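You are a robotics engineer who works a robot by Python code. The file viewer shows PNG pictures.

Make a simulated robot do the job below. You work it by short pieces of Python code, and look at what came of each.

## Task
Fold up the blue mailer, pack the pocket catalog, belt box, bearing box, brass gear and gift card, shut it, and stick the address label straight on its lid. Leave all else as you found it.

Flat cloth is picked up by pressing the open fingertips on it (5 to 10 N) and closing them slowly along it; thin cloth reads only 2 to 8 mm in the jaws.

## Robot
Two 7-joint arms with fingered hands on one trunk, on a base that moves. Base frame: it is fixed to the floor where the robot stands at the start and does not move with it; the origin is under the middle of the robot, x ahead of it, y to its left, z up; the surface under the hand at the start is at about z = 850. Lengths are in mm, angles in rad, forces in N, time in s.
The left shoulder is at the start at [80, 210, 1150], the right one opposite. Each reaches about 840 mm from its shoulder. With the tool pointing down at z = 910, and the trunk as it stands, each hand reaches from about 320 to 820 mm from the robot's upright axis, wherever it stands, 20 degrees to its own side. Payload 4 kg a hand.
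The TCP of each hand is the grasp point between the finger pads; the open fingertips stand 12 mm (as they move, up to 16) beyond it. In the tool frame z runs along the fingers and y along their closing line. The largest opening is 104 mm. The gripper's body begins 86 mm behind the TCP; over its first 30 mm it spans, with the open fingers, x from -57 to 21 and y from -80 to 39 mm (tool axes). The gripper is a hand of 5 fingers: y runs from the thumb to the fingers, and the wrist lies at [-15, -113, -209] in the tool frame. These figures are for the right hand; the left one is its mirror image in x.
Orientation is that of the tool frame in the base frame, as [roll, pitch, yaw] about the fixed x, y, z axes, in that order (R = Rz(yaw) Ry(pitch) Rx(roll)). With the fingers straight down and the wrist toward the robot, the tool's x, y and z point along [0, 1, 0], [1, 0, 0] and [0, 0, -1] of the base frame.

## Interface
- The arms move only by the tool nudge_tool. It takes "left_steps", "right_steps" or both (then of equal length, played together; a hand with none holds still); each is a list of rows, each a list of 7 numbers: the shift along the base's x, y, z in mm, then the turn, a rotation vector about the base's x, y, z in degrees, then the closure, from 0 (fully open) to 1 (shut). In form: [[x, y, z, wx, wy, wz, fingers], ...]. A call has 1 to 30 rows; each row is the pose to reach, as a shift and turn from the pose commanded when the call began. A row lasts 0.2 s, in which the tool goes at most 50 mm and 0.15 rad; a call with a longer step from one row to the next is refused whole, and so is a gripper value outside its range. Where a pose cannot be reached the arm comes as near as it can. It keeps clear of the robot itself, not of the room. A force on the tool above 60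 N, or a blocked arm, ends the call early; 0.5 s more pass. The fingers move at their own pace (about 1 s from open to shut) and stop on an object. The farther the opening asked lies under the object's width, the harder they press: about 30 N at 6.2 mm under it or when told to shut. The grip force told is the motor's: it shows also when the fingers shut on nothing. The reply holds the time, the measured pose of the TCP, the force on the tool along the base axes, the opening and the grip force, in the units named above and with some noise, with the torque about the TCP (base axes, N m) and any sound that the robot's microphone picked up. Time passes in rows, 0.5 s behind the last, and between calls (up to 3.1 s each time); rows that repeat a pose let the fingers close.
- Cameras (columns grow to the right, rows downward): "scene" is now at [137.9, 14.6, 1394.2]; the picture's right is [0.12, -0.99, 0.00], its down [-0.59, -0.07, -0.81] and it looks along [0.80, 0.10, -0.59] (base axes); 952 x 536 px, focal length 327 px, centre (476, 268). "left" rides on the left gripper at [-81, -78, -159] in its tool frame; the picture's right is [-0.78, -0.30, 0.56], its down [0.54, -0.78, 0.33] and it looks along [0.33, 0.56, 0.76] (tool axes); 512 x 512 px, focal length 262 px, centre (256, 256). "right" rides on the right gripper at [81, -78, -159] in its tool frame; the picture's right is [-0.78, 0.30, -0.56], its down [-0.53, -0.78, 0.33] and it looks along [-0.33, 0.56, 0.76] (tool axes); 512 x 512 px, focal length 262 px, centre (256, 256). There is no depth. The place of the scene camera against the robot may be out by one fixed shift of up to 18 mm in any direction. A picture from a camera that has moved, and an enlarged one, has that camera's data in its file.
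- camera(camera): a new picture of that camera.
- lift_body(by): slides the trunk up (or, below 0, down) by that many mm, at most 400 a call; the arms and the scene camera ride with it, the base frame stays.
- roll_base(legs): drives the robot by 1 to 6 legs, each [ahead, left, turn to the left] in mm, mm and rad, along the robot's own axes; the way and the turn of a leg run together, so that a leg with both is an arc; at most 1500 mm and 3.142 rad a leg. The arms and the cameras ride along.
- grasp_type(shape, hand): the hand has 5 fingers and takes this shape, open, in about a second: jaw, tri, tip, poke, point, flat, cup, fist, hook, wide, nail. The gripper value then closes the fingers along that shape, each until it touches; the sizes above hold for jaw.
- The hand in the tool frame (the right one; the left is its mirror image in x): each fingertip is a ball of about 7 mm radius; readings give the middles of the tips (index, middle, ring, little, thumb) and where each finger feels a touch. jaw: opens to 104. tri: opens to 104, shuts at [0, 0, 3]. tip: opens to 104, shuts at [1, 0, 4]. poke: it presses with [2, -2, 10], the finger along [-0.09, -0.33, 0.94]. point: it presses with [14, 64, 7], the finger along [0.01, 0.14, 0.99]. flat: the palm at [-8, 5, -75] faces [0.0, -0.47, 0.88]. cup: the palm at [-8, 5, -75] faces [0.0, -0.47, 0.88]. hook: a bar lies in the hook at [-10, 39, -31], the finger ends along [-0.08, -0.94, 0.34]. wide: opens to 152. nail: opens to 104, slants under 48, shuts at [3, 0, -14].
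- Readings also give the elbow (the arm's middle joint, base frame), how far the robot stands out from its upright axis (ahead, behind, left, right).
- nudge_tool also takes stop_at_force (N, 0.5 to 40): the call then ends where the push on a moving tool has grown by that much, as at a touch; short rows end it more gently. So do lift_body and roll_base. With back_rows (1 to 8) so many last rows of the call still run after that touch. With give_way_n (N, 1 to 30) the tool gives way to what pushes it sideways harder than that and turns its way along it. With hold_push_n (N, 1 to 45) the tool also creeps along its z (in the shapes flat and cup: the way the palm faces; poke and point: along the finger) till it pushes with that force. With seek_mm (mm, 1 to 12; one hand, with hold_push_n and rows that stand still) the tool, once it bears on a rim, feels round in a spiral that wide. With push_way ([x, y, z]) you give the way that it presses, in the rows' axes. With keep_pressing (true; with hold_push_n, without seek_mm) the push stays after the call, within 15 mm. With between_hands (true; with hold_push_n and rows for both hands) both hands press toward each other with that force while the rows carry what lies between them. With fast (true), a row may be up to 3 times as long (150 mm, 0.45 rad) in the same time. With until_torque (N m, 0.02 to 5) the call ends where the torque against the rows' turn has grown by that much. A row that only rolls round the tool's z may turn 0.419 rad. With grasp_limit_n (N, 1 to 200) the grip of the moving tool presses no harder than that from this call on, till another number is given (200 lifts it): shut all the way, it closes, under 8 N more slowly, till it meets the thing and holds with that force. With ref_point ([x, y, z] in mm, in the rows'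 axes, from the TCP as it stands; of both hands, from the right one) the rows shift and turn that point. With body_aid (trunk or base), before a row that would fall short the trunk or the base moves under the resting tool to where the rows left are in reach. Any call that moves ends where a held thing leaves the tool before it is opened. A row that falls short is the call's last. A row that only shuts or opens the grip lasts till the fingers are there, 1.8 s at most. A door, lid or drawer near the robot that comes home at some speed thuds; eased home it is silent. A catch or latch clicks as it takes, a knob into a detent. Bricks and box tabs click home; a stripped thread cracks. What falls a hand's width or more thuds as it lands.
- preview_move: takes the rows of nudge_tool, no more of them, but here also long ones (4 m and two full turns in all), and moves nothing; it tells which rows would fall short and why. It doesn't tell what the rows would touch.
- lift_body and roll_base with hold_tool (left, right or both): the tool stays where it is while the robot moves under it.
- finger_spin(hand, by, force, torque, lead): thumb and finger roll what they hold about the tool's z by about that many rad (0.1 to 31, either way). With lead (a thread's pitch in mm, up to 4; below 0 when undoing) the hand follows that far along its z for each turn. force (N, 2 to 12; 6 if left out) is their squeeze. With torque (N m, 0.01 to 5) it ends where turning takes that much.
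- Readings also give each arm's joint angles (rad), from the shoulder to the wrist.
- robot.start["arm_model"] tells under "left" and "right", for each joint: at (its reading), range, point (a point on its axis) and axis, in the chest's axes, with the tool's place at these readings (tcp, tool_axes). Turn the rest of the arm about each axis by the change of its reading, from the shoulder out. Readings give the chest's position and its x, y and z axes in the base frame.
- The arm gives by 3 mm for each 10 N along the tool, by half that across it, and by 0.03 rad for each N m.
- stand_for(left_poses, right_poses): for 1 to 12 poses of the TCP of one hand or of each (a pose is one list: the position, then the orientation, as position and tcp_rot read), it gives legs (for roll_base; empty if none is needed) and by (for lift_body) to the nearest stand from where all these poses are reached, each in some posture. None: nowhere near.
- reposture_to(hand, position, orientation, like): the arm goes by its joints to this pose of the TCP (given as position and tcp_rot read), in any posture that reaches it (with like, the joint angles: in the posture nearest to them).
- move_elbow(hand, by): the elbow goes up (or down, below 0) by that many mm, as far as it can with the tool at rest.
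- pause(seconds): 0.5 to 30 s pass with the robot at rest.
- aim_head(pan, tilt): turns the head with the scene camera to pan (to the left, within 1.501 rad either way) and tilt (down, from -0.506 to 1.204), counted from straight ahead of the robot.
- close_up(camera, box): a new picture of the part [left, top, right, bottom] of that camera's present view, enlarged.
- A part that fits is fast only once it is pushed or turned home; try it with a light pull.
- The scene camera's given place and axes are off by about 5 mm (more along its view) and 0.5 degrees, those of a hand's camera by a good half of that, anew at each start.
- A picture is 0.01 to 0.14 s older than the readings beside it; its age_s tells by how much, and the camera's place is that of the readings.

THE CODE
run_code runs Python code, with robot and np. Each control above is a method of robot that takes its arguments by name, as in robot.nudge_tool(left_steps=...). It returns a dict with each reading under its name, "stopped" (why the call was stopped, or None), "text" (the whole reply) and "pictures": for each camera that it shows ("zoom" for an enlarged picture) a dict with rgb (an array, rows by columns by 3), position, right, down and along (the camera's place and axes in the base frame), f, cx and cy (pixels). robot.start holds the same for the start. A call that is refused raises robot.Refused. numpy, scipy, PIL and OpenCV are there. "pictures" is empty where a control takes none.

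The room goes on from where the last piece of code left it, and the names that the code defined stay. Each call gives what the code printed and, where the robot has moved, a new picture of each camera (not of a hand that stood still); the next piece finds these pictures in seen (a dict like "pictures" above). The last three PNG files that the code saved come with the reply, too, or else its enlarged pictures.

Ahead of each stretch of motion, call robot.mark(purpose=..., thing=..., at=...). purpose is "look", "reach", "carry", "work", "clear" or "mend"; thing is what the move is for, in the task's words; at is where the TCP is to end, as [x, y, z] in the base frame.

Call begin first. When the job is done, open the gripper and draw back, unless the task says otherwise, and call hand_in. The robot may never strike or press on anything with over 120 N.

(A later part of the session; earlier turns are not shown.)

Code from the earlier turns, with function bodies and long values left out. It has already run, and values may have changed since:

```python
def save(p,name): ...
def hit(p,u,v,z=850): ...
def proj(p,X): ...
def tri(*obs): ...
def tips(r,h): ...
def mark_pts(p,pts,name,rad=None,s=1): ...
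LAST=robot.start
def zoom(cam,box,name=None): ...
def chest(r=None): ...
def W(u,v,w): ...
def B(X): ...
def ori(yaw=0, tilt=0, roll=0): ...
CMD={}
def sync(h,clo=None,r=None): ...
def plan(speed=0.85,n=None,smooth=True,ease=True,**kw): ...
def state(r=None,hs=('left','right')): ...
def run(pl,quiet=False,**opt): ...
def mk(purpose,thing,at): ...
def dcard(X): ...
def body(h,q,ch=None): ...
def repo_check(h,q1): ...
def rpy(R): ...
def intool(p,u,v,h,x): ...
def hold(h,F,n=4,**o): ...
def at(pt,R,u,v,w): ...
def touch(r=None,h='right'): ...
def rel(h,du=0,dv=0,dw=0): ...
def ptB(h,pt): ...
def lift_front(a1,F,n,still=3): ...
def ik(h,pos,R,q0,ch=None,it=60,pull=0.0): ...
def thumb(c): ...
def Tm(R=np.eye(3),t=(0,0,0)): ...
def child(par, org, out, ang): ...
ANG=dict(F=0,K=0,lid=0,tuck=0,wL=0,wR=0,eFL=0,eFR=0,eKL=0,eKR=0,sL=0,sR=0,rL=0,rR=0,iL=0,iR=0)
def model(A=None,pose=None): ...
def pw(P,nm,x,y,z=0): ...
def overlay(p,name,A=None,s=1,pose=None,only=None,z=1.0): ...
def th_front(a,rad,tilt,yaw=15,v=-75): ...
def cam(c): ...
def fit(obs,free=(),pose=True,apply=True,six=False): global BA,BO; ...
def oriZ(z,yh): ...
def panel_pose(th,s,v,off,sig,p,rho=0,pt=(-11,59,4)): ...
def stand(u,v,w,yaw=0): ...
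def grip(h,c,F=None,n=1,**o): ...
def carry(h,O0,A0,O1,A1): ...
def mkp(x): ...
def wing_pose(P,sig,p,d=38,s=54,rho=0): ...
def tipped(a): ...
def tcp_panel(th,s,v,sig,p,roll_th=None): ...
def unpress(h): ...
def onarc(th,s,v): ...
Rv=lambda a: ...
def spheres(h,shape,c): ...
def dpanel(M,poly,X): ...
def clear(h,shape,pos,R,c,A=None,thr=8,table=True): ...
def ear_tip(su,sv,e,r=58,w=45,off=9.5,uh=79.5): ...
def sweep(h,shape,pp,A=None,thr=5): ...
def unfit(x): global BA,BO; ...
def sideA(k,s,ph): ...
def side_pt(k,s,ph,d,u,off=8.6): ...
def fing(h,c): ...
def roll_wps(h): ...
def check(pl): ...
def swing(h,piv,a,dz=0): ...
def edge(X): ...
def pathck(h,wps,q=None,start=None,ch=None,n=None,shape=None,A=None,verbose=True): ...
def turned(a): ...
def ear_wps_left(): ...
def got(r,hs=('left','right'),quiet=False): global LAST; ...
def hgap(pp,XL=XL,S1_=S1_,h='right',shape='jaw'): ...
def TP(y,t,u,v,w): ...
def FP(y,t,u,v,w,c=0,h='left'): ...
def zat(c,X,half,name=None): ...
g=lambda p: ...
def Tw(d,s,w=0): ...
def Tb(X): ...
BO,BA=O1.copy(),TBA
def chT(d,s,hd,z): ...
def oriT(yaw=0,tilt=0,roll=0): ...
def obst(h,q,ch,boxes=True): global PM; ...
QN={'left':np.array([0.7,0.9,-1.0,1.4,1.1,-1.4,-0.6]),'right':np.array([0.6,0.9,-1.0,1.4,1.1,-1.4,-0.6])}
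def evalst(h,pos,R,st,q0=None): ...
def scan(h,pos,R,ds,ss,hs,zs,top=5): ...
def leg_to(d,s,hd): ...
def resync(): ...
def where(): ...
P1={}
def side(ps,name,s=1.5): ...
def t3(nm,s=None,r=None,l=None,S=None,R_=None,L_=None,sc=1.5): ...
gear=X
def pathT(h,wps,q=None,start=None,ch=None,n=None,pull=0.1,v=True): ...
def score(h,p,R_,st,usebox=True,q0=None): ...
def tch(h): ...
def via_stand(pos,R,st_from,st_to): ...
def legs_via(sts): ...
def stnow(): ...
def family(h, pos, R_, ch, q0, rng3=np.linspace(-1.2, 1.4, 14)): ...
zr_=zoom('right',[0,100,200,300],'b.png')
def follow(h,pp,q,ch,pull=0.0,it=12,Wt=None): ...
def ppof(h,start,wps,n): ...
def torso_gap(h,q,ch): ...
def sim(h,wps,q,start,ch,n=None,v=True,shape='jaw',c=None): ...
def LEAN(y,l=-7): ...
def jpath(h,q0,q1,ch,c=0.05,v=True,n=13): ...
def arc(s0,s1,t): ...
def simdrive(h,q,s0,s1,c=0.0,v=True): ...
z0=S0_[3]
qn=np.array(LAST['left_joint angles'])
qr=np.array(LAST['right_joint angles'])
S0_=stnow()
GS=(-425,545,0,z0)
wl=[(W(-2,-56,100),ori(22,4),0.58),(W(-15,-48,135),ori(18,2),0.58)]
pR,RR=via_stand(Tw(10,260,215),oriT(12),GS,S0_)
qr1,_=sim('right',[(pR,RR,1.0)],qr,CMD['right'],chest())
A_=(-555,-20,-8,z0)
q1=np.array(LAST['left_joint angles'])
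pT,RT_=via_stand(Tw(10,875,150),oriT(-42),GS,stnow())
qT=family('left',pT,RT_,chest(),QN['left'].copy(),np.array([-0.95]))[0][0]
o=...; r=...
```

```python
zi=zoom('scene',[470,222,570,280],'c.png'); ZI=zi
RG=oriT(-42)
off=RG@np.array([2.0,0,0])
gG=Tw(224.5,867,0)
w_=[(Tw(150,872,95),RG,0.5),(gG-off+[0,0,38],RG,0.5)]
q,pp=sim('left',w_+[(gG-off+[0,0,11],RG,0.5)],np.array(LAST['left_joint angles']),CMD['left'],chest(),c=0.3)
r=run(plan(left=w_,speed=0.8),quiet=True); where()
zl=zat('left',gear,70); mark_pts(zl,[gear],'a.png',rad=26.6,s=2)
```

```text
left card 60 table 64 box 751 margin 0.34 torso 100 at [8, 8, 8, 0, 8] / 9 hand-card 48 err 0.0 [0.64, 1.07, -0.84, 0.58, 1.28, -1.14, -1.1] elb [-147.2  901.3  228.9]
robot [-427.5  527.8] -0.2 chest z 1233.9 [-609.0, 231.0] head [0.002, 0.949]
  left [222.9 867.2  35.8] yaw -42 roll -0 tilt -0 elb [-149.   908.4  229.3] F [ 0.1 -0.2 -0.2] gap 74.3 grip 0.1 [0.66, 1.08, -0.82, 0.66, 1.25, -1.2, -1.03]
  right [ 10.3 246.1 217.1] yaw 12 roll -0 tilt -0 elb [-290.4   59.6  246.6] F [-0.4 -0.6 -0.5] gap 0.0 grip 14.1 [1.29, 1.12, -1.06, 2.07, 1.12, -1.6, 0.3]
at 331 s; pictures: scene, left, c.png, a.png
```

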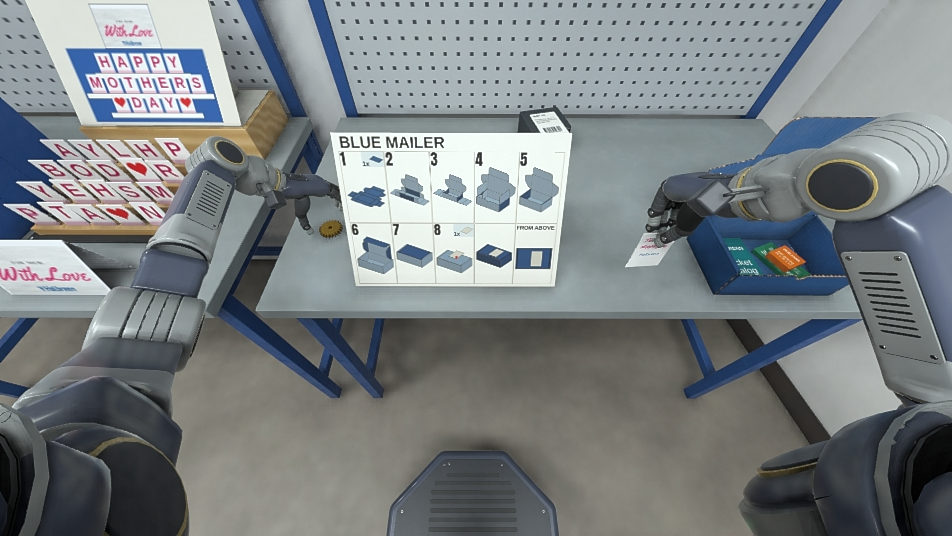

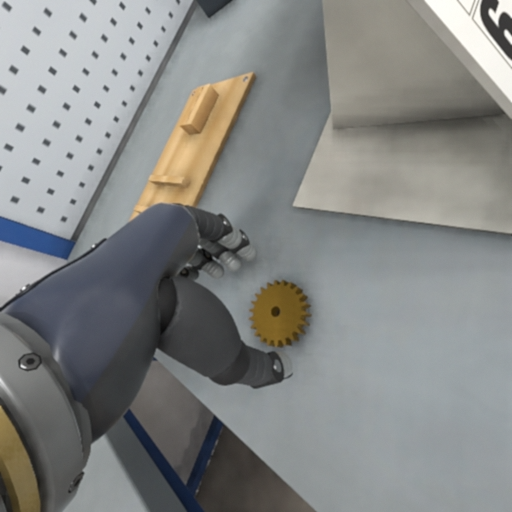

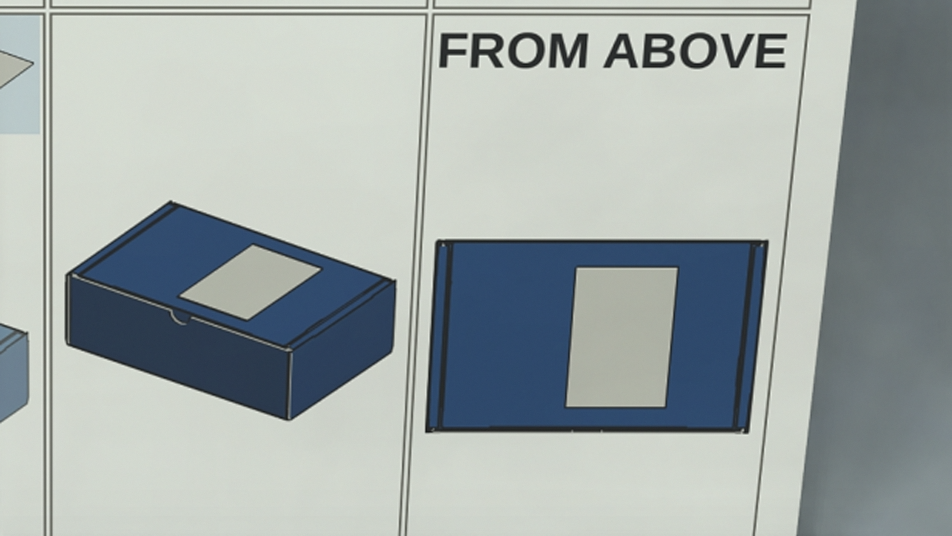

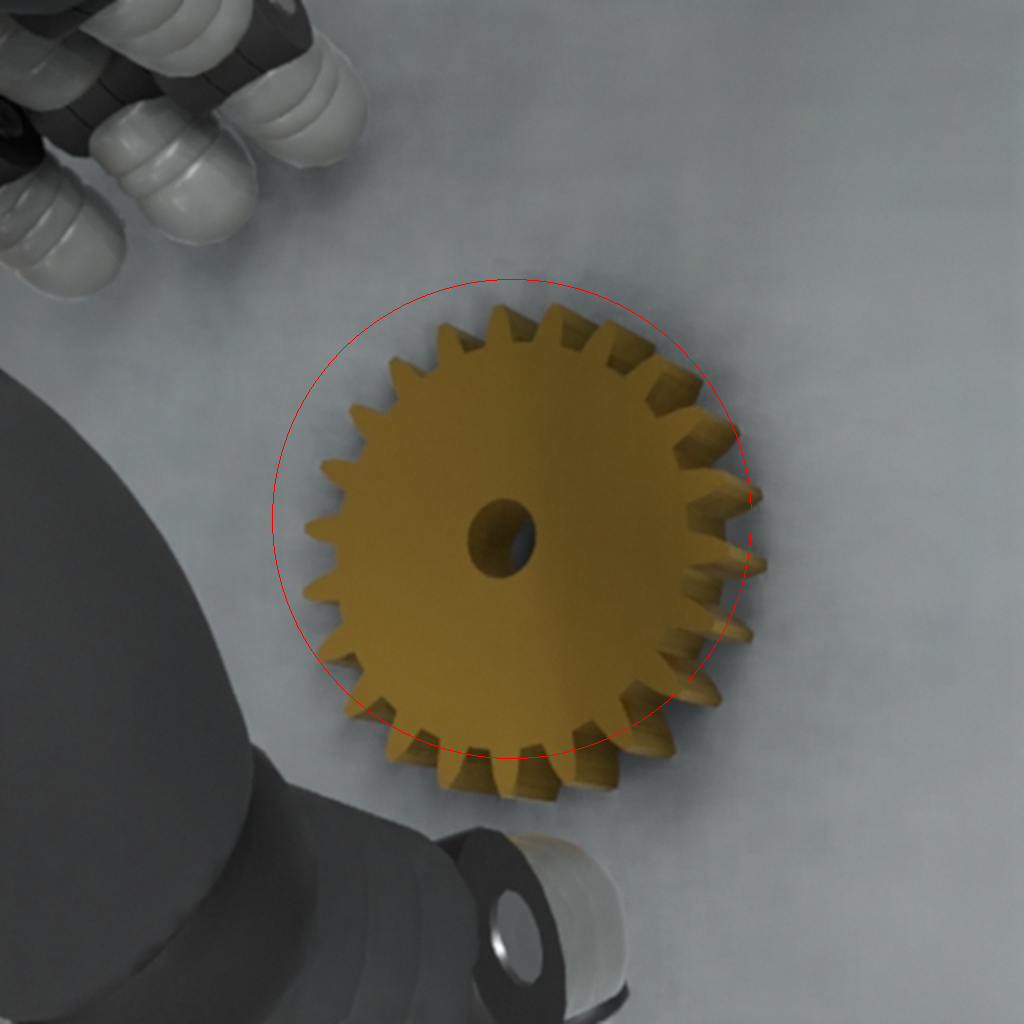

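```python
X,res=tri((zl,251,269),(P1['Lg'],248,249),(P1['Sg'],431,247)); print(Tb(X),res,Tb(hit(zl,251,269,860)))
gG=hit(zl,251,269,860); gG[2]=850
sync('left',0.5)
tg=gG-off+[0,0,11.3]
r=run(plan(left=[(tg,RG,0.54)],n=3),quiet=True); print(Tb(tips(LAST,'left'))[:,2],LAST['left_wrist_force'])
mk('work','brass gear',tg)
r=grip('left',0.9,20,quiet=True); where(); print(tch('left'),Tb(tips(LAST,'left')))
if LAST['left_finger_gap']>35:
    mk('carry','brass gear',W(5,42,20))
    r=run(plan(left=[(tg+[-3,0,30],RG,0.9)],n=3),quiet=True); where(); print(tch('left'))
    zl=zat('left',LAST['left_position'],70,'a.png')
```

```text
[224.7 867.2   9.2] [1.5 2.  2.6] [224.3 868.7  10. ]
[ 7.5  9.3 12.  24.9  8.2] [0.3, -1.0, -0.2]
  .. {'left_mean force': [0.04, 0.07, 0.23], 'right_mean force': [0.02, -0.22, -0.02]}
robot [-427.5  527.8] -0.3 chest z 1233.9 [-609.0, 231.0] head [0.002, 0.949]
  left [224.7 866.   12.5] yaw -42 roll -0 tilt -0 elb [-152.6  904.2  224. ] F [ 1.2 -1.   0.5] gap 41.7 grip 20.1 [0.64, 1.06, -0.81, 0.61, 1.25, -1.16, -1.08]
  right [ 10.6 246.  217. ] yaw 12 roll -0 tilt -0 elb [-289.3   58.1  244.1] F [ 0.1  0.2 -0.3] gap 0.0 grip 13.8 [1.28, 1.12, -1.06, 2.07, 1.12, -1.6, 0.3]
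[[240.5, 843.8, 9.0], [250.0, 856.3, 8.7], None, None, [206.6, 882.4, 8.9]] [[242.9 840.7   8.6]
 [253.9 854.7   8.4]
 [259.7 870.7  11.9]
 [271.8 880.5  24.3]
 [202.3 885.6   9.6]]
robot [-427.6  527.8] -0.2 chest z 1233.9 [-609.0, 231.0] head [0.002, 0.949]
  left [220.  867.4  40.9] yaw -42 roll 0 tilt -0 elb [-154.7  911.9  232.7] F [ 0.2 -0.  -1.9] gap 34.9 grip 19.6 [0.69, 1.08, -0.84, 0.7, 1.25, -1.21, -1.01]
  right [ 10.7 246.2 217.1] yaw 12 roll -0 tilt -0 elb [-289.3   58.1  244.1] F [ 0.1 -0.  -0.2] gap 0.0 grip 13.5 [1.28, 1.12, -1.06, 2.07, 1.12, -1.6, 0.3]
[[232.6, 846.9, 36.0], [243.5, 861.1, 36.2], None, None, [201.5, 888.7, 29.4]]
at 334 s; pictures: scene, left, a.png
```

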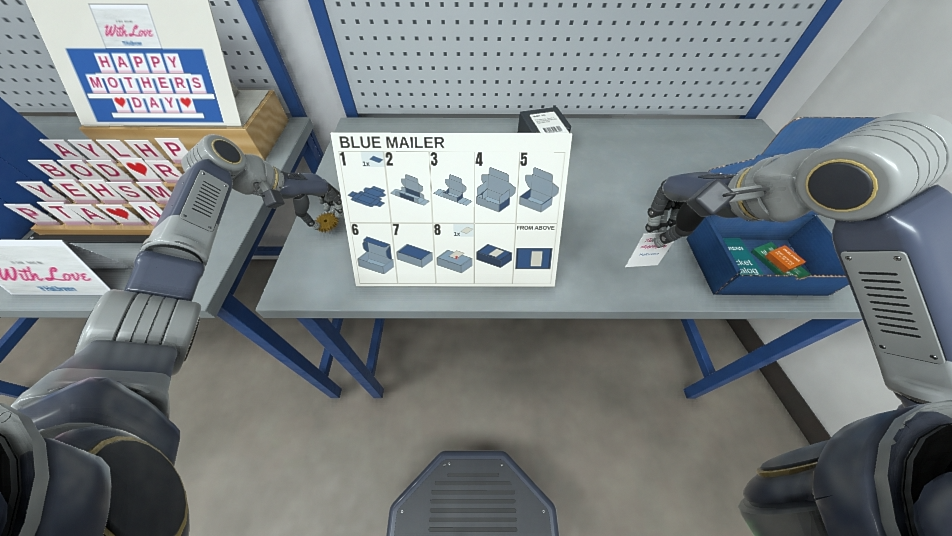

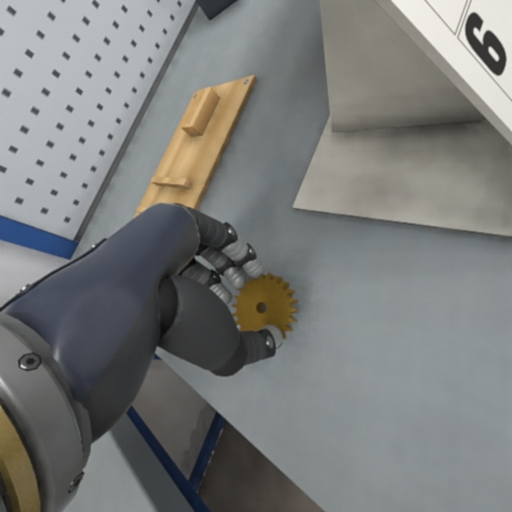

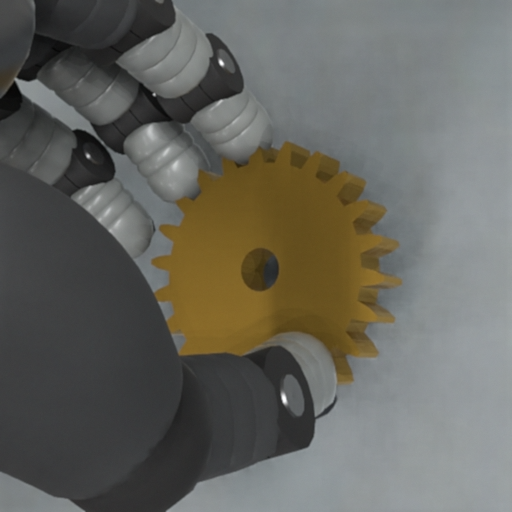

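```python
mk('mend','brass gear',tg)
sync('left',0.9)
r=run(plan(left=[(tg+[0,0,7],RG,0.9)],n=3),quiet=True); where(); print(tch('left'))
r=grip('left',0.54,200,quiet=True)
zl=zat('left',gG,70); mark_pts(zl,[gG+[0,0,9]],'a.png',rad=26.6,s=2); print(Tb(tips(LAST,'left')))
```

```text
robot [-427.5  527.8] -0.2 chest z 1233.9 [-609.0, 231.0] head [0.002, 0.949]
  left [224.  866.8  20.6] yaw -42 roll 0 tilt 0 elb [-152.3  908.7  228.8] F [-0.3 -0.1 -1.4] gap 34.1 grip 20.0 [0.66, 1.06, -0.83, 0.64, 1.26, -1.17, -1.06]
  right [ 10.6 246.3 217.1] yaw 12 roll -0 tilt -0 elb [-290.5   58.5  247.3] F [-0.4  0.1 -0.1] gap 0.0 grip 14.4 [1.28, 1.12, -1.06, 2.07, 1.12, -1.6, 0.3]
[[236.9, 847.9, 16.6], [246.8, 859.1, 16.7], None, None, [205.4, 889.5, 10.3]]
  .. {'left_mean force': [0.05, -0.06, -0.4], 'right_mean force': [0.25, -0.1, -0.23]}
[[251.1 834.2  17.5]
 [263.  847.5  16.9]
 [273.4 858.9  21.1]
 [283.9 869.2  34.5]
 [192.3 896.3  17.6]]
at 337 s; pictures: scene, left, a.png
```

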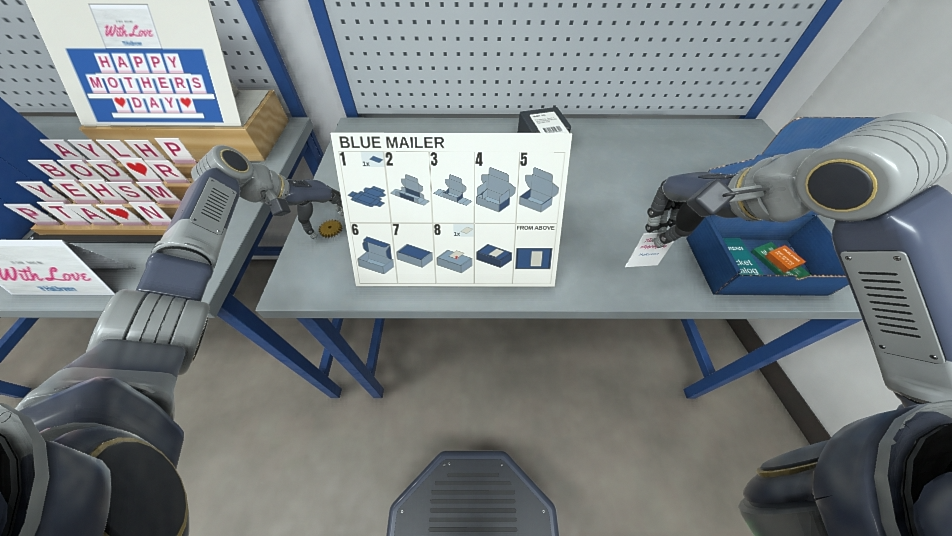

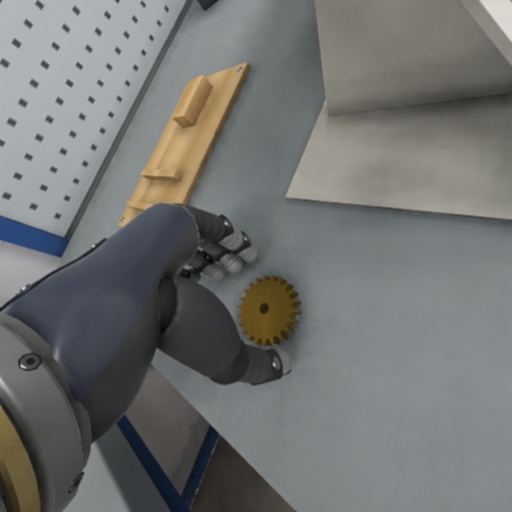

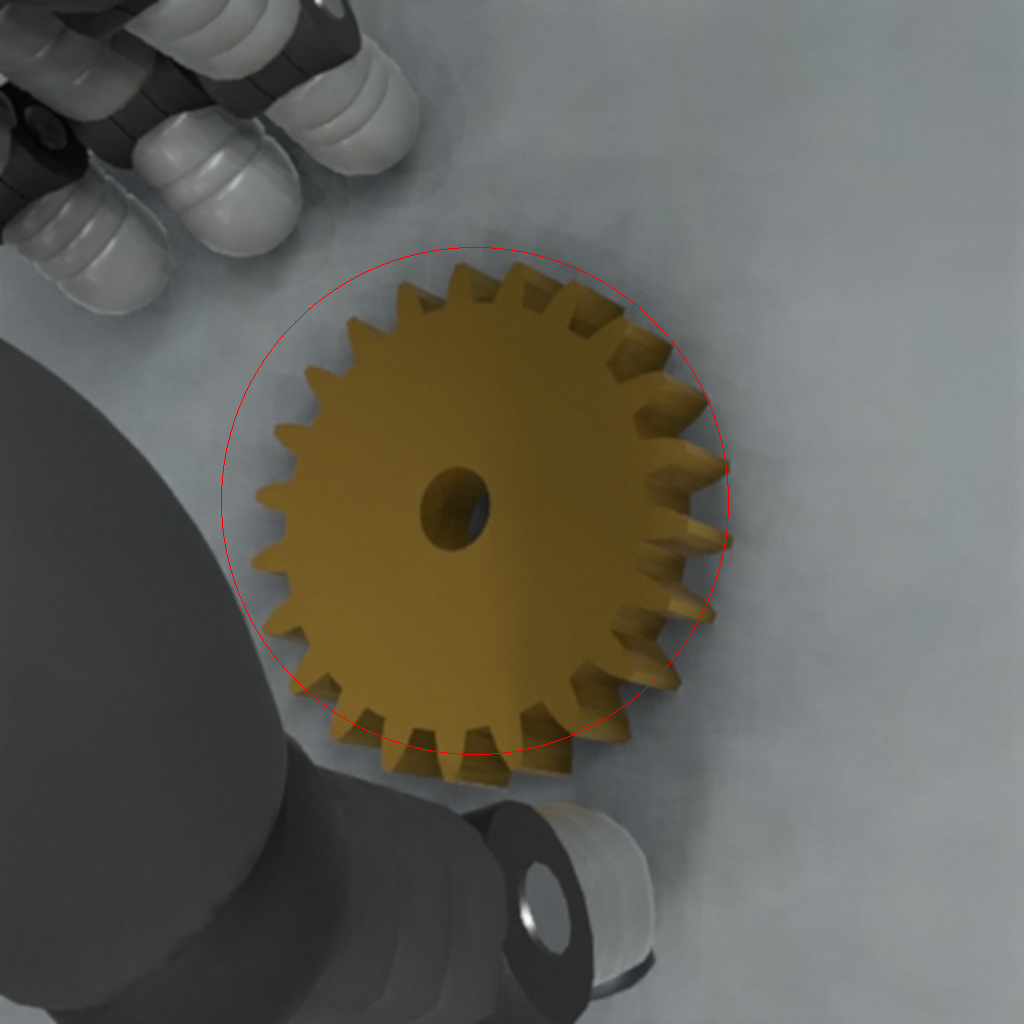

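```python
Bt=hit(zl,508/2,786/2,850); hs=[np.linalg.norm(proj(zl,Bt+[0,0,h_])-[451/2,782/2]) for h_ in np.arange(5,14,0.25)]; th_=5+0.25*np.argmin(hs); print('thickness',th_,min(hs))
gG=hit(zl,455/2,508/2,850+th_); print(Tb(gG)); gG[2]=850
RG=oriT(-42,1.5)
sync('left',0.54)
tg=gG-off+[0,0,11.0]
r=run(plan(left=[(tg,RG,0.56)],n=2),quiet=True)
r=hold('left',4,n=5,push_way=[0,0,-1]); print(Tb(tips(LAST,'left'))[:,2],tch('left'))
p,R_,_=CMD['left']
r=run({'left':[(p,R_,0.9)]*5},hold_push_n=4,push_way=[0,0,-1],grasp_limit_n=10,quiet=True); where(); print(tch('left'),Tb(tips(LAST,'left')))
zl=zat('left',gG,70,'a.png')
```

```text
thickness 10.75 1.944291803892745
[225.2 870.2  10.8]
t 339.1 stopped:  {'left_mean force': [0.75, -0.32, 3.56], 'right_mean force': [-0.15, 0.1, 0.04]}
L [100.2 969.6  11.8] yaw -42 roll 0 tilt 1 F [0.4 0.4 4.4] gap 67.5 grip 0.1 elb [-275.8 1005.1  228.3] q [0.65, 1.05, -0.81, 0.6, 1.28, -1.15, -1.11]
R [-111.   345.6  217.1] yaw 12 roll -0 tilt -0 F [ 0.3  0.4 -0.5] gap 0.0 grip 14.3 elb [-406.3  157.4  244. ] q [1.28, 1.12, -1.06, 2.07, 1.12, -1.6, 0.3]
  touch left [None, None, None, None, [62.5, 998.3, 0.3]]
  touch right [[-109.7, 352.7, 213.6], [-108.8, 336.9, 213.5], [-107.3, 319.9, 218.6], None, [-111.7, 345.9, 214.1]]
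[ 8.2  9.1 12.3 25.2  7.7] [None, None, None, None, [186.0, 898.0, 0.3]]
  .. {'left_mean force': [-1.01, 0.33, 3.76], 'right_mean force': [-0.12, 0.17, -0.05]}
robot [-427.5  527.8] -0.2 chest z 1234.8 [-609.0, 231.0] head [0.002, 0.949]
  left [221.8 869.9  12.2] yaw -42 roll -0 tilt 1 elb [-148.3  903.7  222.4] F [-1.1  0.4  6.6] gap 41.6 grip 10.2 [0.66, 1.05, -0.81, 0.61, 1.28, -1.15, -1.11]
  right [ 10.1 246.  217.3] yaw 12 roll -0 tilt -0 elb [-286.7   58.2  246.4] F [-0.6  0.1  0.7] gap 0.0 grip 13.7 [1.28, 1.12, -1.06, 2.07, 1.12, -1.6, 0.3]
[[235.7, 850.4, 9.2], [245.2, 862.5, 8.7], None, None, [197.1, 890.5, 6.1]] [[237.2 847.5   8.7]
 [250.1 860.7   9.2]
 [255.  876.4  12.4]
 [266.7 886.9  24.1]
 [197.  892.4   7.8]]
at 341 s; pictures: scene, left, a.png
```

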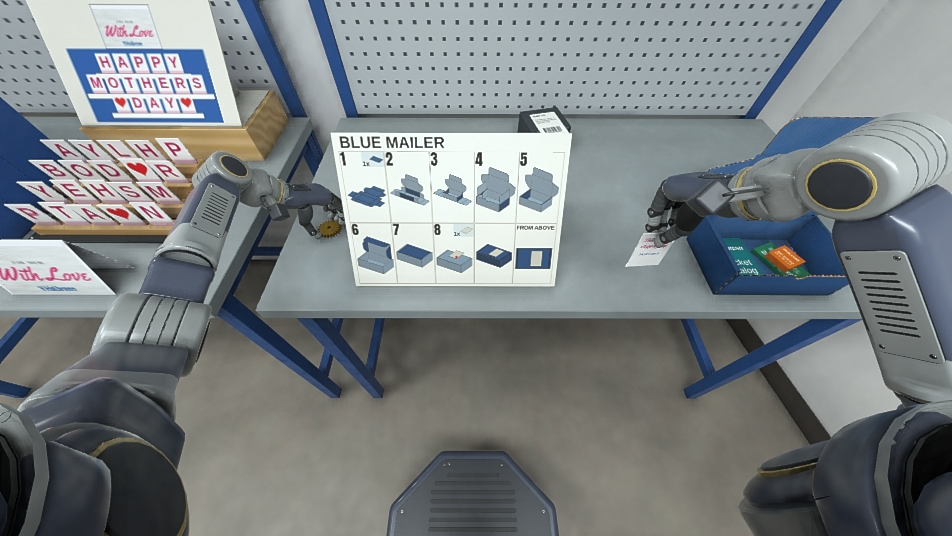

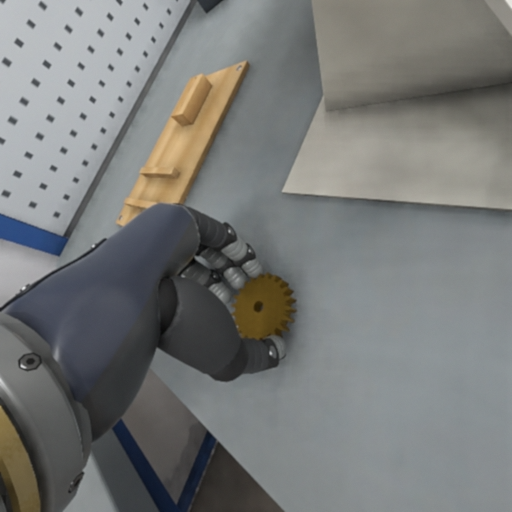

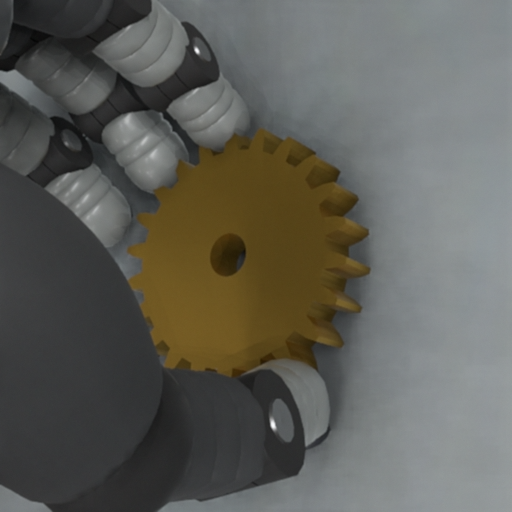

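```python
mk('carry','brass gear',W(5,42,20))
p0=CMD['left'][0].copy()
r=run({'left':[(p0+[0,0,k],CMD['left'][1],0.9) for k in (2,7,14,22,30)]},quiet=True); where(); print(LAST['left_touch'] if 'left_touch' in LAST else None,LAST['left_fingertips'])
zl=zat('left',LAST['left_position'],70,'a.png')
```

```text
robot [-427.5  527.8] -0.2 chest z 1234.3 [-609.0, 231.0] head [0.002, 0.949]
  left [223.7 869.6  40.1] yaw -42 roll 0 tilt 1 elb [-151.   910.4  229.8] F [-0.3  1.1 -1.6] gap 41.4 grip 10.2 [0.68, 1.08, -0.81, 0.68, 1.26, -1.2, -1.05]
  right [ 10.6 246.3 217.2] yaw 12 roll -0 tilt -0 elb [-286.7   58.2  246.4] F [-1.1  0.2 -1.1] gap 0.0 grip 14.2 [1.28, 1.12, -1.06, 2.07, 1.12, -1.6, 0.3]
[[-5.1, 22.7, 4.5], [10.3, 21.8, 4.0], None, None, [1.1, -28.9, 3.7]] [[-6.4, 26.3, 4.2], [11.5, 26.4, 3.8], [27.0, 20.3, 0.3], [42.6, 22.3, -11.4], [1.4, -34.5, 3.0]]
at 342 s; pictures: scene, left, a.png
```

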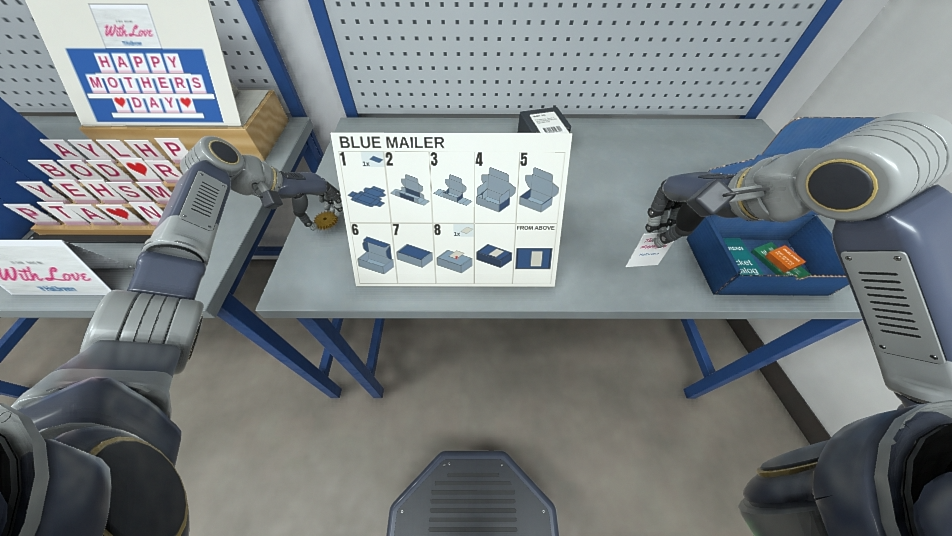

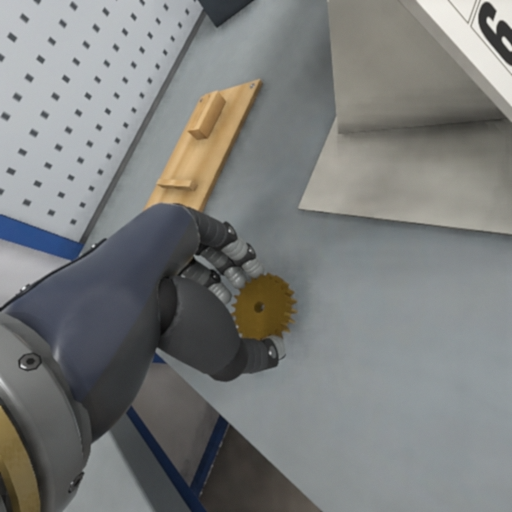

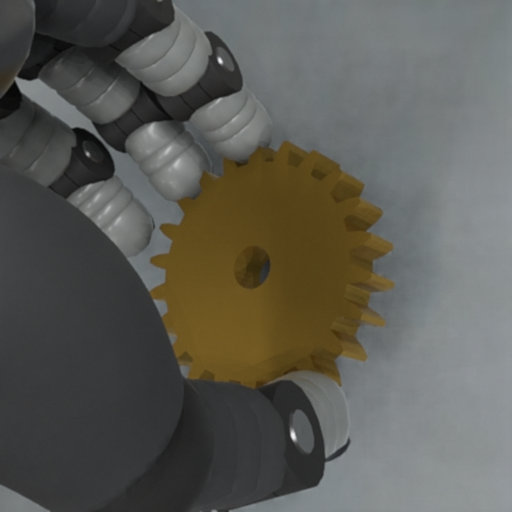

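```python
sync('left',0.9)
RG=CMD['left'][1]
w_=[(Tw(170,872,85),RG,0.9),(Tw(35,880,150),RG,0.9)]
q,pp=sim('left',w_,np.array(LAST['left_joint angles']),CMD['left'],chest(),c=0.55)
CS=(-415,-100,0,z0)
simdrive('left',q,stnow(),CS,c=0.55); simdrive('right',np.array(LAST['right_joint angles']),stnow(),CS,c=1.0)
r=run(plan(left=w_,speed=0.6),quiet=True); where(); print(LAST['left_touch'],LAST['left_fingertips'])
zl=zat('left',LAST['left_position'],70)
zr_=zoom('right',[170,240,300,370]); zs_=zat('scene',LAST['right_position']-[0,0,30],32,'b.png'); side([zl,zr_],'a.png',1.5)
```

```text
left card 76 table 102 box 760 margin 0.34 torso 103 at [2, 0, 0, 7, 0] / 8 hand-card 56 err 0.0 [1.24, 0.86, -0.84, 1.63, 1.24, -1.67, -0.7] elb [-285.7  949.9  179.9]
left drive: card 91 table 203 box 209 hand-card 40 hand-box 175 end [ 46.8 252.2 150.3]
right drive: card 198 table 271 box 151 hand-card 157 hand-box 124 end [  21.9 -384.3  217.6]
robot [-427.5  527.8] -0.3 chest z 1234.5 [-609.0, 231.0] head [0.002, 0.949]
  left [ 35.4 882.4 150.5] yaw -42 roll -0 tilt 2 elb [-287.1  951.6  177.7] F [-0.8  0.1 -1.2] gap 41.5 grip 10.0 [1.24, 0.86, -0.83, 1.64, 1.24, -1.67, -0.7]
  right [ 10.7 246.4 217.1] yaw 12 roll -0 tilt -0 elb [-286.7   58.2  246.4] F [ 0.4  0.3 -0.1] gap 0.0 grip 14.1 [1.28, 1.12, -1.06, 2.06, 1.12, -1.6, 0.3]
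[[-4.8, 23.5, 4.3], [9.5, 21.9, 4.0], None, None, [1.6, -28.6, 3.4]] [[-6.4, 26.3, 4.2], [11.5, 26.4, 3.8], [27.0, 20.3, 0.3], [42.6, 22.3, -11.4], [1.4, -34.5, 3.0]]
Traceback (most recent call last):
  File "code182", line 9, in <module>
    zr_=zoom('right',[170,240,300,370]); zs_=zat('scene',LAST['right_position']-[0,0,30],32,'b.png'); side([zl,zr_],'a.png',1.5)
                                                         ~~~~~~~~~~~~~~~~~~~~~~^~~~~~~~~
TypeError: unsupported operand type(s) for -: 'list' and 'list'
at 344 s; pictures: scene, left, 515_zoom.png, 516_zoom.png
```

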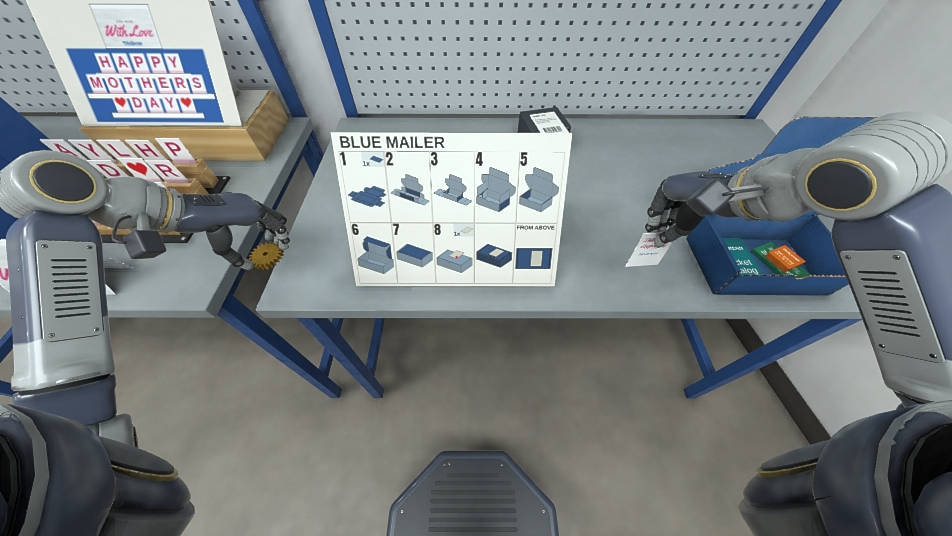

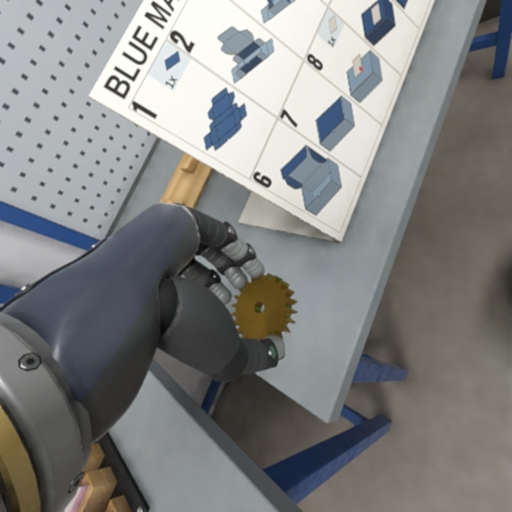

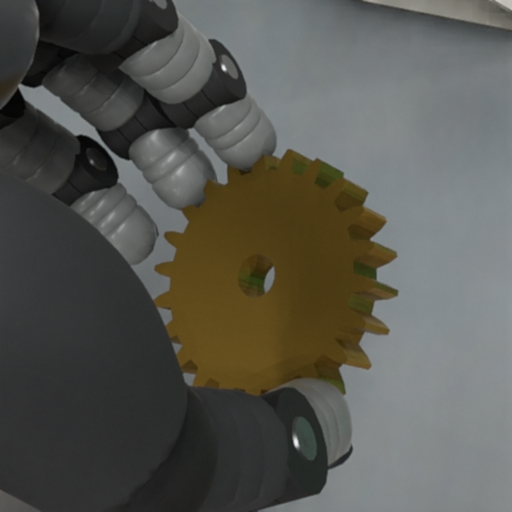

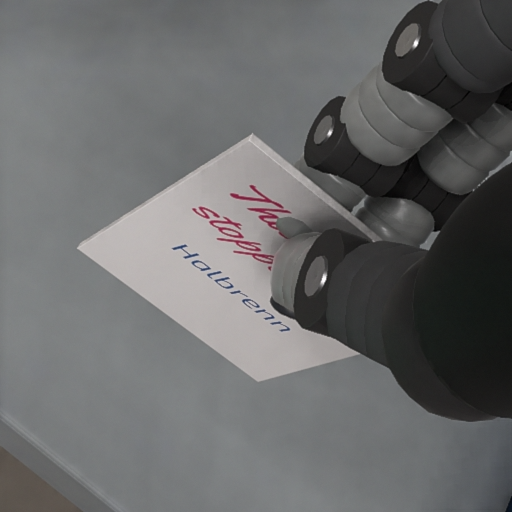

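```python
import inspect, time
print(ANG)
print(BO,BA)
state()
```

```text
{'F': np.float64(86.56147075902358), 'K': np.float64(87.6002067835063), 'lid': np.float64(1.4950501037154469), 'tuck': 0, 'wL': np.float64(-0.36959157673606086), 'wR': np.float64(6.95289383699154), 'eFL': 90, 'eFR': 90, 'eKL': 90, 'eKR': 90, 'sL': 90, 'sR': 90, 'rL': 90, 'rR': 90.0, 'iL': 90, 'iR': 90.0}
[ 757.5 -459.5  850. ] 0.1505598356727866
L [-88.  982.1 150.5] yaw -42 roll -0 tilt 2 F [-0.8  0.1 -1.2] gap 41.5 grip 10.0 elb [-410.7 1050.2  177.7] q [1.24, 0.86, -0.83, 1.64, 1.24, -1.67, -0.7]
R [-110.5  346.1  217.1] yaw 12 roll -0 tilt -0 F [ 0.4  0.4 -0.1] gap 0.0 grip 14.1 elb [-407.3  156.9  246.4] q [1.28, 1.12, -1.06, 2.06, 1.12, -1.6, 0.3]
at 344 s; pictures: none, as the robot has not moved
```

```python
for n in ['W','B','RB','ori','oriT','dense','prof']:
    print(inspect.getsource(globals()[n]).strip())
print(CS, z0)
where()
print(legs_via([CS[:3]]))
pl_=cam('left'); pr_=cam('right'); side([pl_,pr_],'hands.png'); save(cam('scene'),'sc.png')
```

```text
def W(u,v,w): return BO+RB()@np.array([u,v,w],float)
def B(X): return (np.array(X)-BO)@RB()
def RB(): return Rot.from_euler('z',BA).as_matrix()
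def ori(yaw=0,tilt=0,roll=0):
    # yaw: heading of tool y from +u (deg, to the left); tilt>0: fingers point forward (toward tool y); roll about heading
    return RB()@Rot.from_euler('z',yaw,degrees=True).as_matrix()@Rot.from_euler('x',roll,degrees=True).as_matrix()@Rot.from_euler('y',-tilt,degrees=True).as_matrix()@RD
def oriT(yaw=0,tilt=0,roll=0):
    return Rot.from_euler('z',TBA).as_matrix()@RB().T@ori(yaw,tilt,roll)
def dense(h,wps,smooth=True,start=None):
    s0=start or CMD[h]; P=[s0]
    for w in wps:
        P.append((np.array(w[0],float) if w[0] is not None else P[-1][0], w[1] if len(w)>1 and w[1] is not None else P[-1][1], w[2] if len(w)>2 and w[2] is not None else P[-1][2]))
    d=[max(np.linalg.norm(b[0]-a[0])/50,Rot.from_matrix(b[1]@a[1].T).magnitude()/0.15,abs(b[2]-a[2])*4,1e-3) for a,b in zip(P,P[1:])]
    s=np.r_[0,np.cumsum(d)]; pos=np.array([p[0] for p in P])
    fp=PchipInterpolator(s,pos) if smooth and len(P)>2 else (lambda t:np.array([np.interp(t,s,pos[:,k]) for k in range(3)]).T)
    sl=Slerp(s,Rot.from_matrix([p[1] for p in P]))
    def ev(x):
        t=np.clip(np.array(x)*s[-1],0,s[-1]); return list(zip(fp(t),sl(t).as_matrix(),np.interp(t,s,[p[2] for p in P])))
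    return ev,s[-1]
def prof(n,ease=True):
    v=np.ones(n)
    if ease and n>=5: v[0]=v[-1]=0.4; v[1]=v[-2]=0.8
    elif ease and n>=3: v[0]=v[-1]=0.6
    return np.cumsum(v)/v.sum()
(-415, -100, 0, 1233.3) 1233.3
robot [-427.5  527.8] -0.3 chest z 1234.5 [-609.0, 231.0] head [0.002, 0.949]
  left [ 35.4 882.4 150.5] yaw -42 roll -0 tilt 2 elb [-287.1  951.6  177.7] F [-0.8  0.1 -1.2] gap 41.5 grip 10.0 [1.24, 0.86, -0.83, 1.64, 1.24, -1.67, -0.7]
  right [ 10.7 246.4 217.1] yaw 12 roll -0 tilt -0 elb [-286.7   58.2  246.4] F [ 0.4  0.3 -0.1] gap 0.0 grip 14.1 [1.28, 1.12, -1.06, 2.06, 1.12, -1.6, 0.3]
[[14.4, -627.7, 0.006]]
at 344 s; pictures: hands.png, sc.png
```

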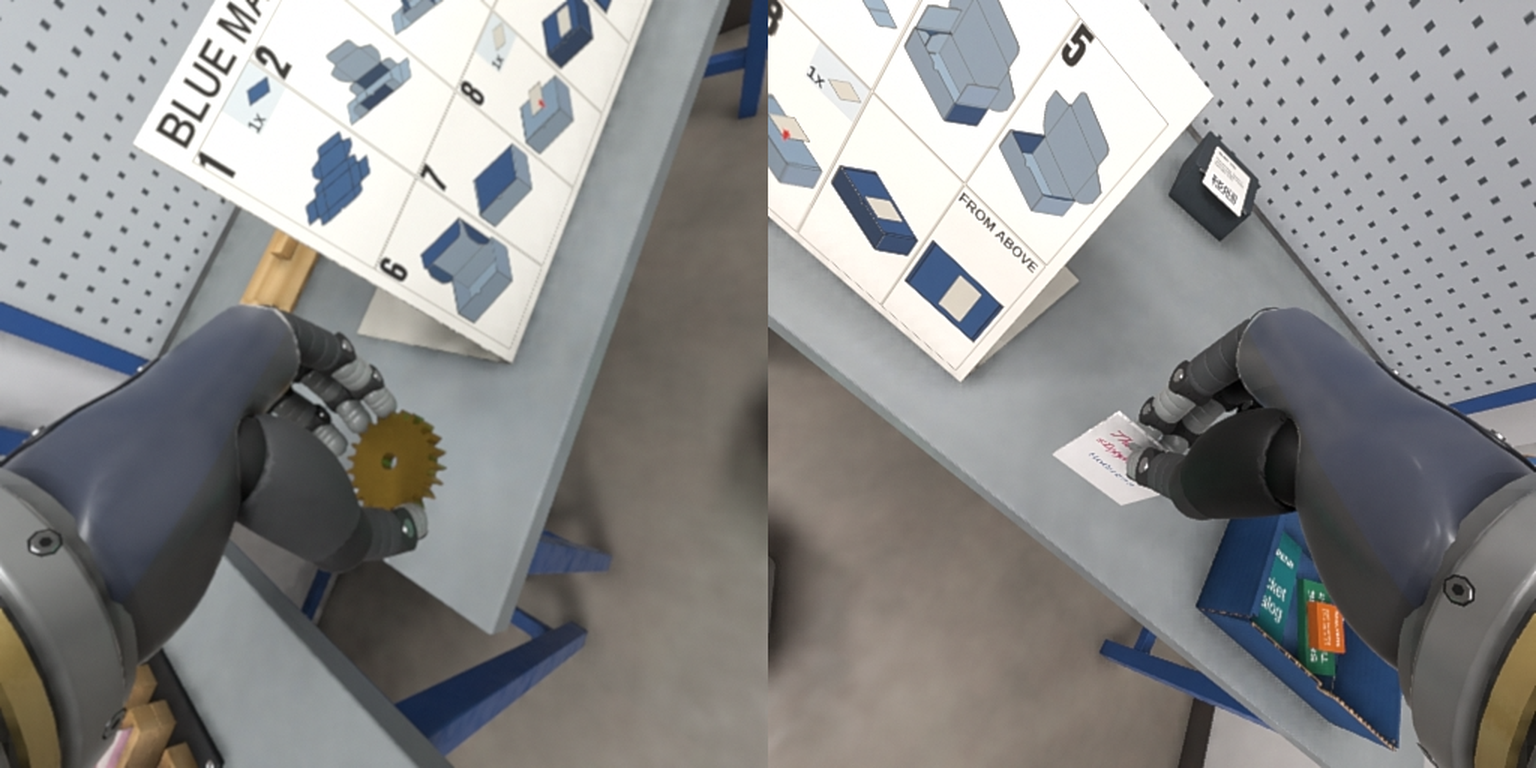

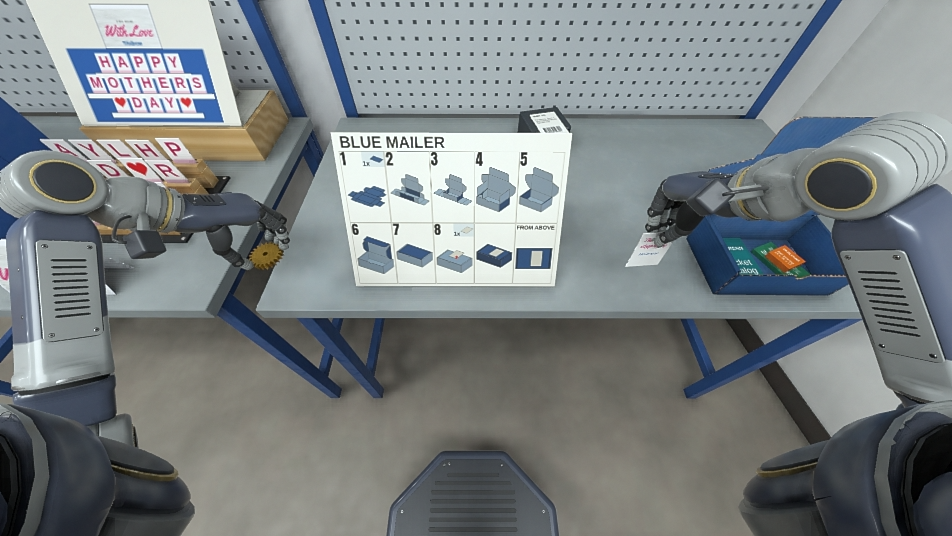

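```python
PM=model()
QN={h:np.array(LAST[h+'_joint angles']) for h in ('left','right')}
ok=True
for h,c in (('left',0.6),('right',1.0)):
    p,R_,o=simdrive(h,QN[h],stnow(),CS,c)
    ok&=(o[0]>20 and o[3]>15 and o[4]>20)
print(ok)
if ok:
    mk('carry','brass gear',W(5,42,21))
    r=robot.roll_base(legs=legs_via([CS[:3]])); got(r); resync(); where()
```

```text
left drive: card 93 table 204 box 210 hand-card 43 hand-box 177 end [ 45.8 252.5 151.1]
right drive: card 198 table 270 box 151 hand-card 157 hand-box 123 end [  22.4 -384.3  217.3]
True
t 348.1 stopped:  {}
L [-74.4 339.7 148.1] yaw -41 roll -0 tilt 2 F [ 0.1 -1.2 -1.1] gap 41.3 grip 10.9 elb [-399.5  403.4  176.5] q [1.24, 0.86, -0.83, 1.64, 1.24, -1.67, -0.7]
R [ -91.5 -296.3  217. ] yaw 12 roll -0 tilt -0 F [-0.3  0.9  0.2] gap 0.0 grip 13.7 elb [-391.3 -488.7  246.1] q [1.28, 1.12, -1.06, 2.06, 1.12, -1.6, 0.3]
  touch left [[-60.5, 320.3, 144.9], [-51.6, 332.7, 145.1], None, None, [-95.8, 359.0, 143.5]]
  touch right [[-89.5, -289.0, 212.7], [-88.4, -305.2, 213.0], [-87.0, -323.3, 217.7], None, [-91.9, -295.9, 212.7]]
robot [-411.7 -118.7] 0.2 chest z 1233.6 [-609.0, 231.0] head [0.002, 0.949]
  left [ 46.8 239.9 148.1] yaw -42 roll -0 tilt 2 elb [-278.1  304.7  176.5] F [ 0.1 -1.2 -1.1] gap 41.3 grip 10.9 [1.24, 0.86, -0.83, 1.64, 1.24, -1.67, -0.7]
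  right [  27.5 -396.1  217. ] yaw 12 roll -0 tilt -0 elb [-273.  -587.4  246.1] F [-0.3  1.   0.2] gap 0.0 grip 13.7 [1.28, 1.12, -1.06, 2.06, 1.12, -1.6, 0.3]
at 348 s; pictures: scene, right, left
```

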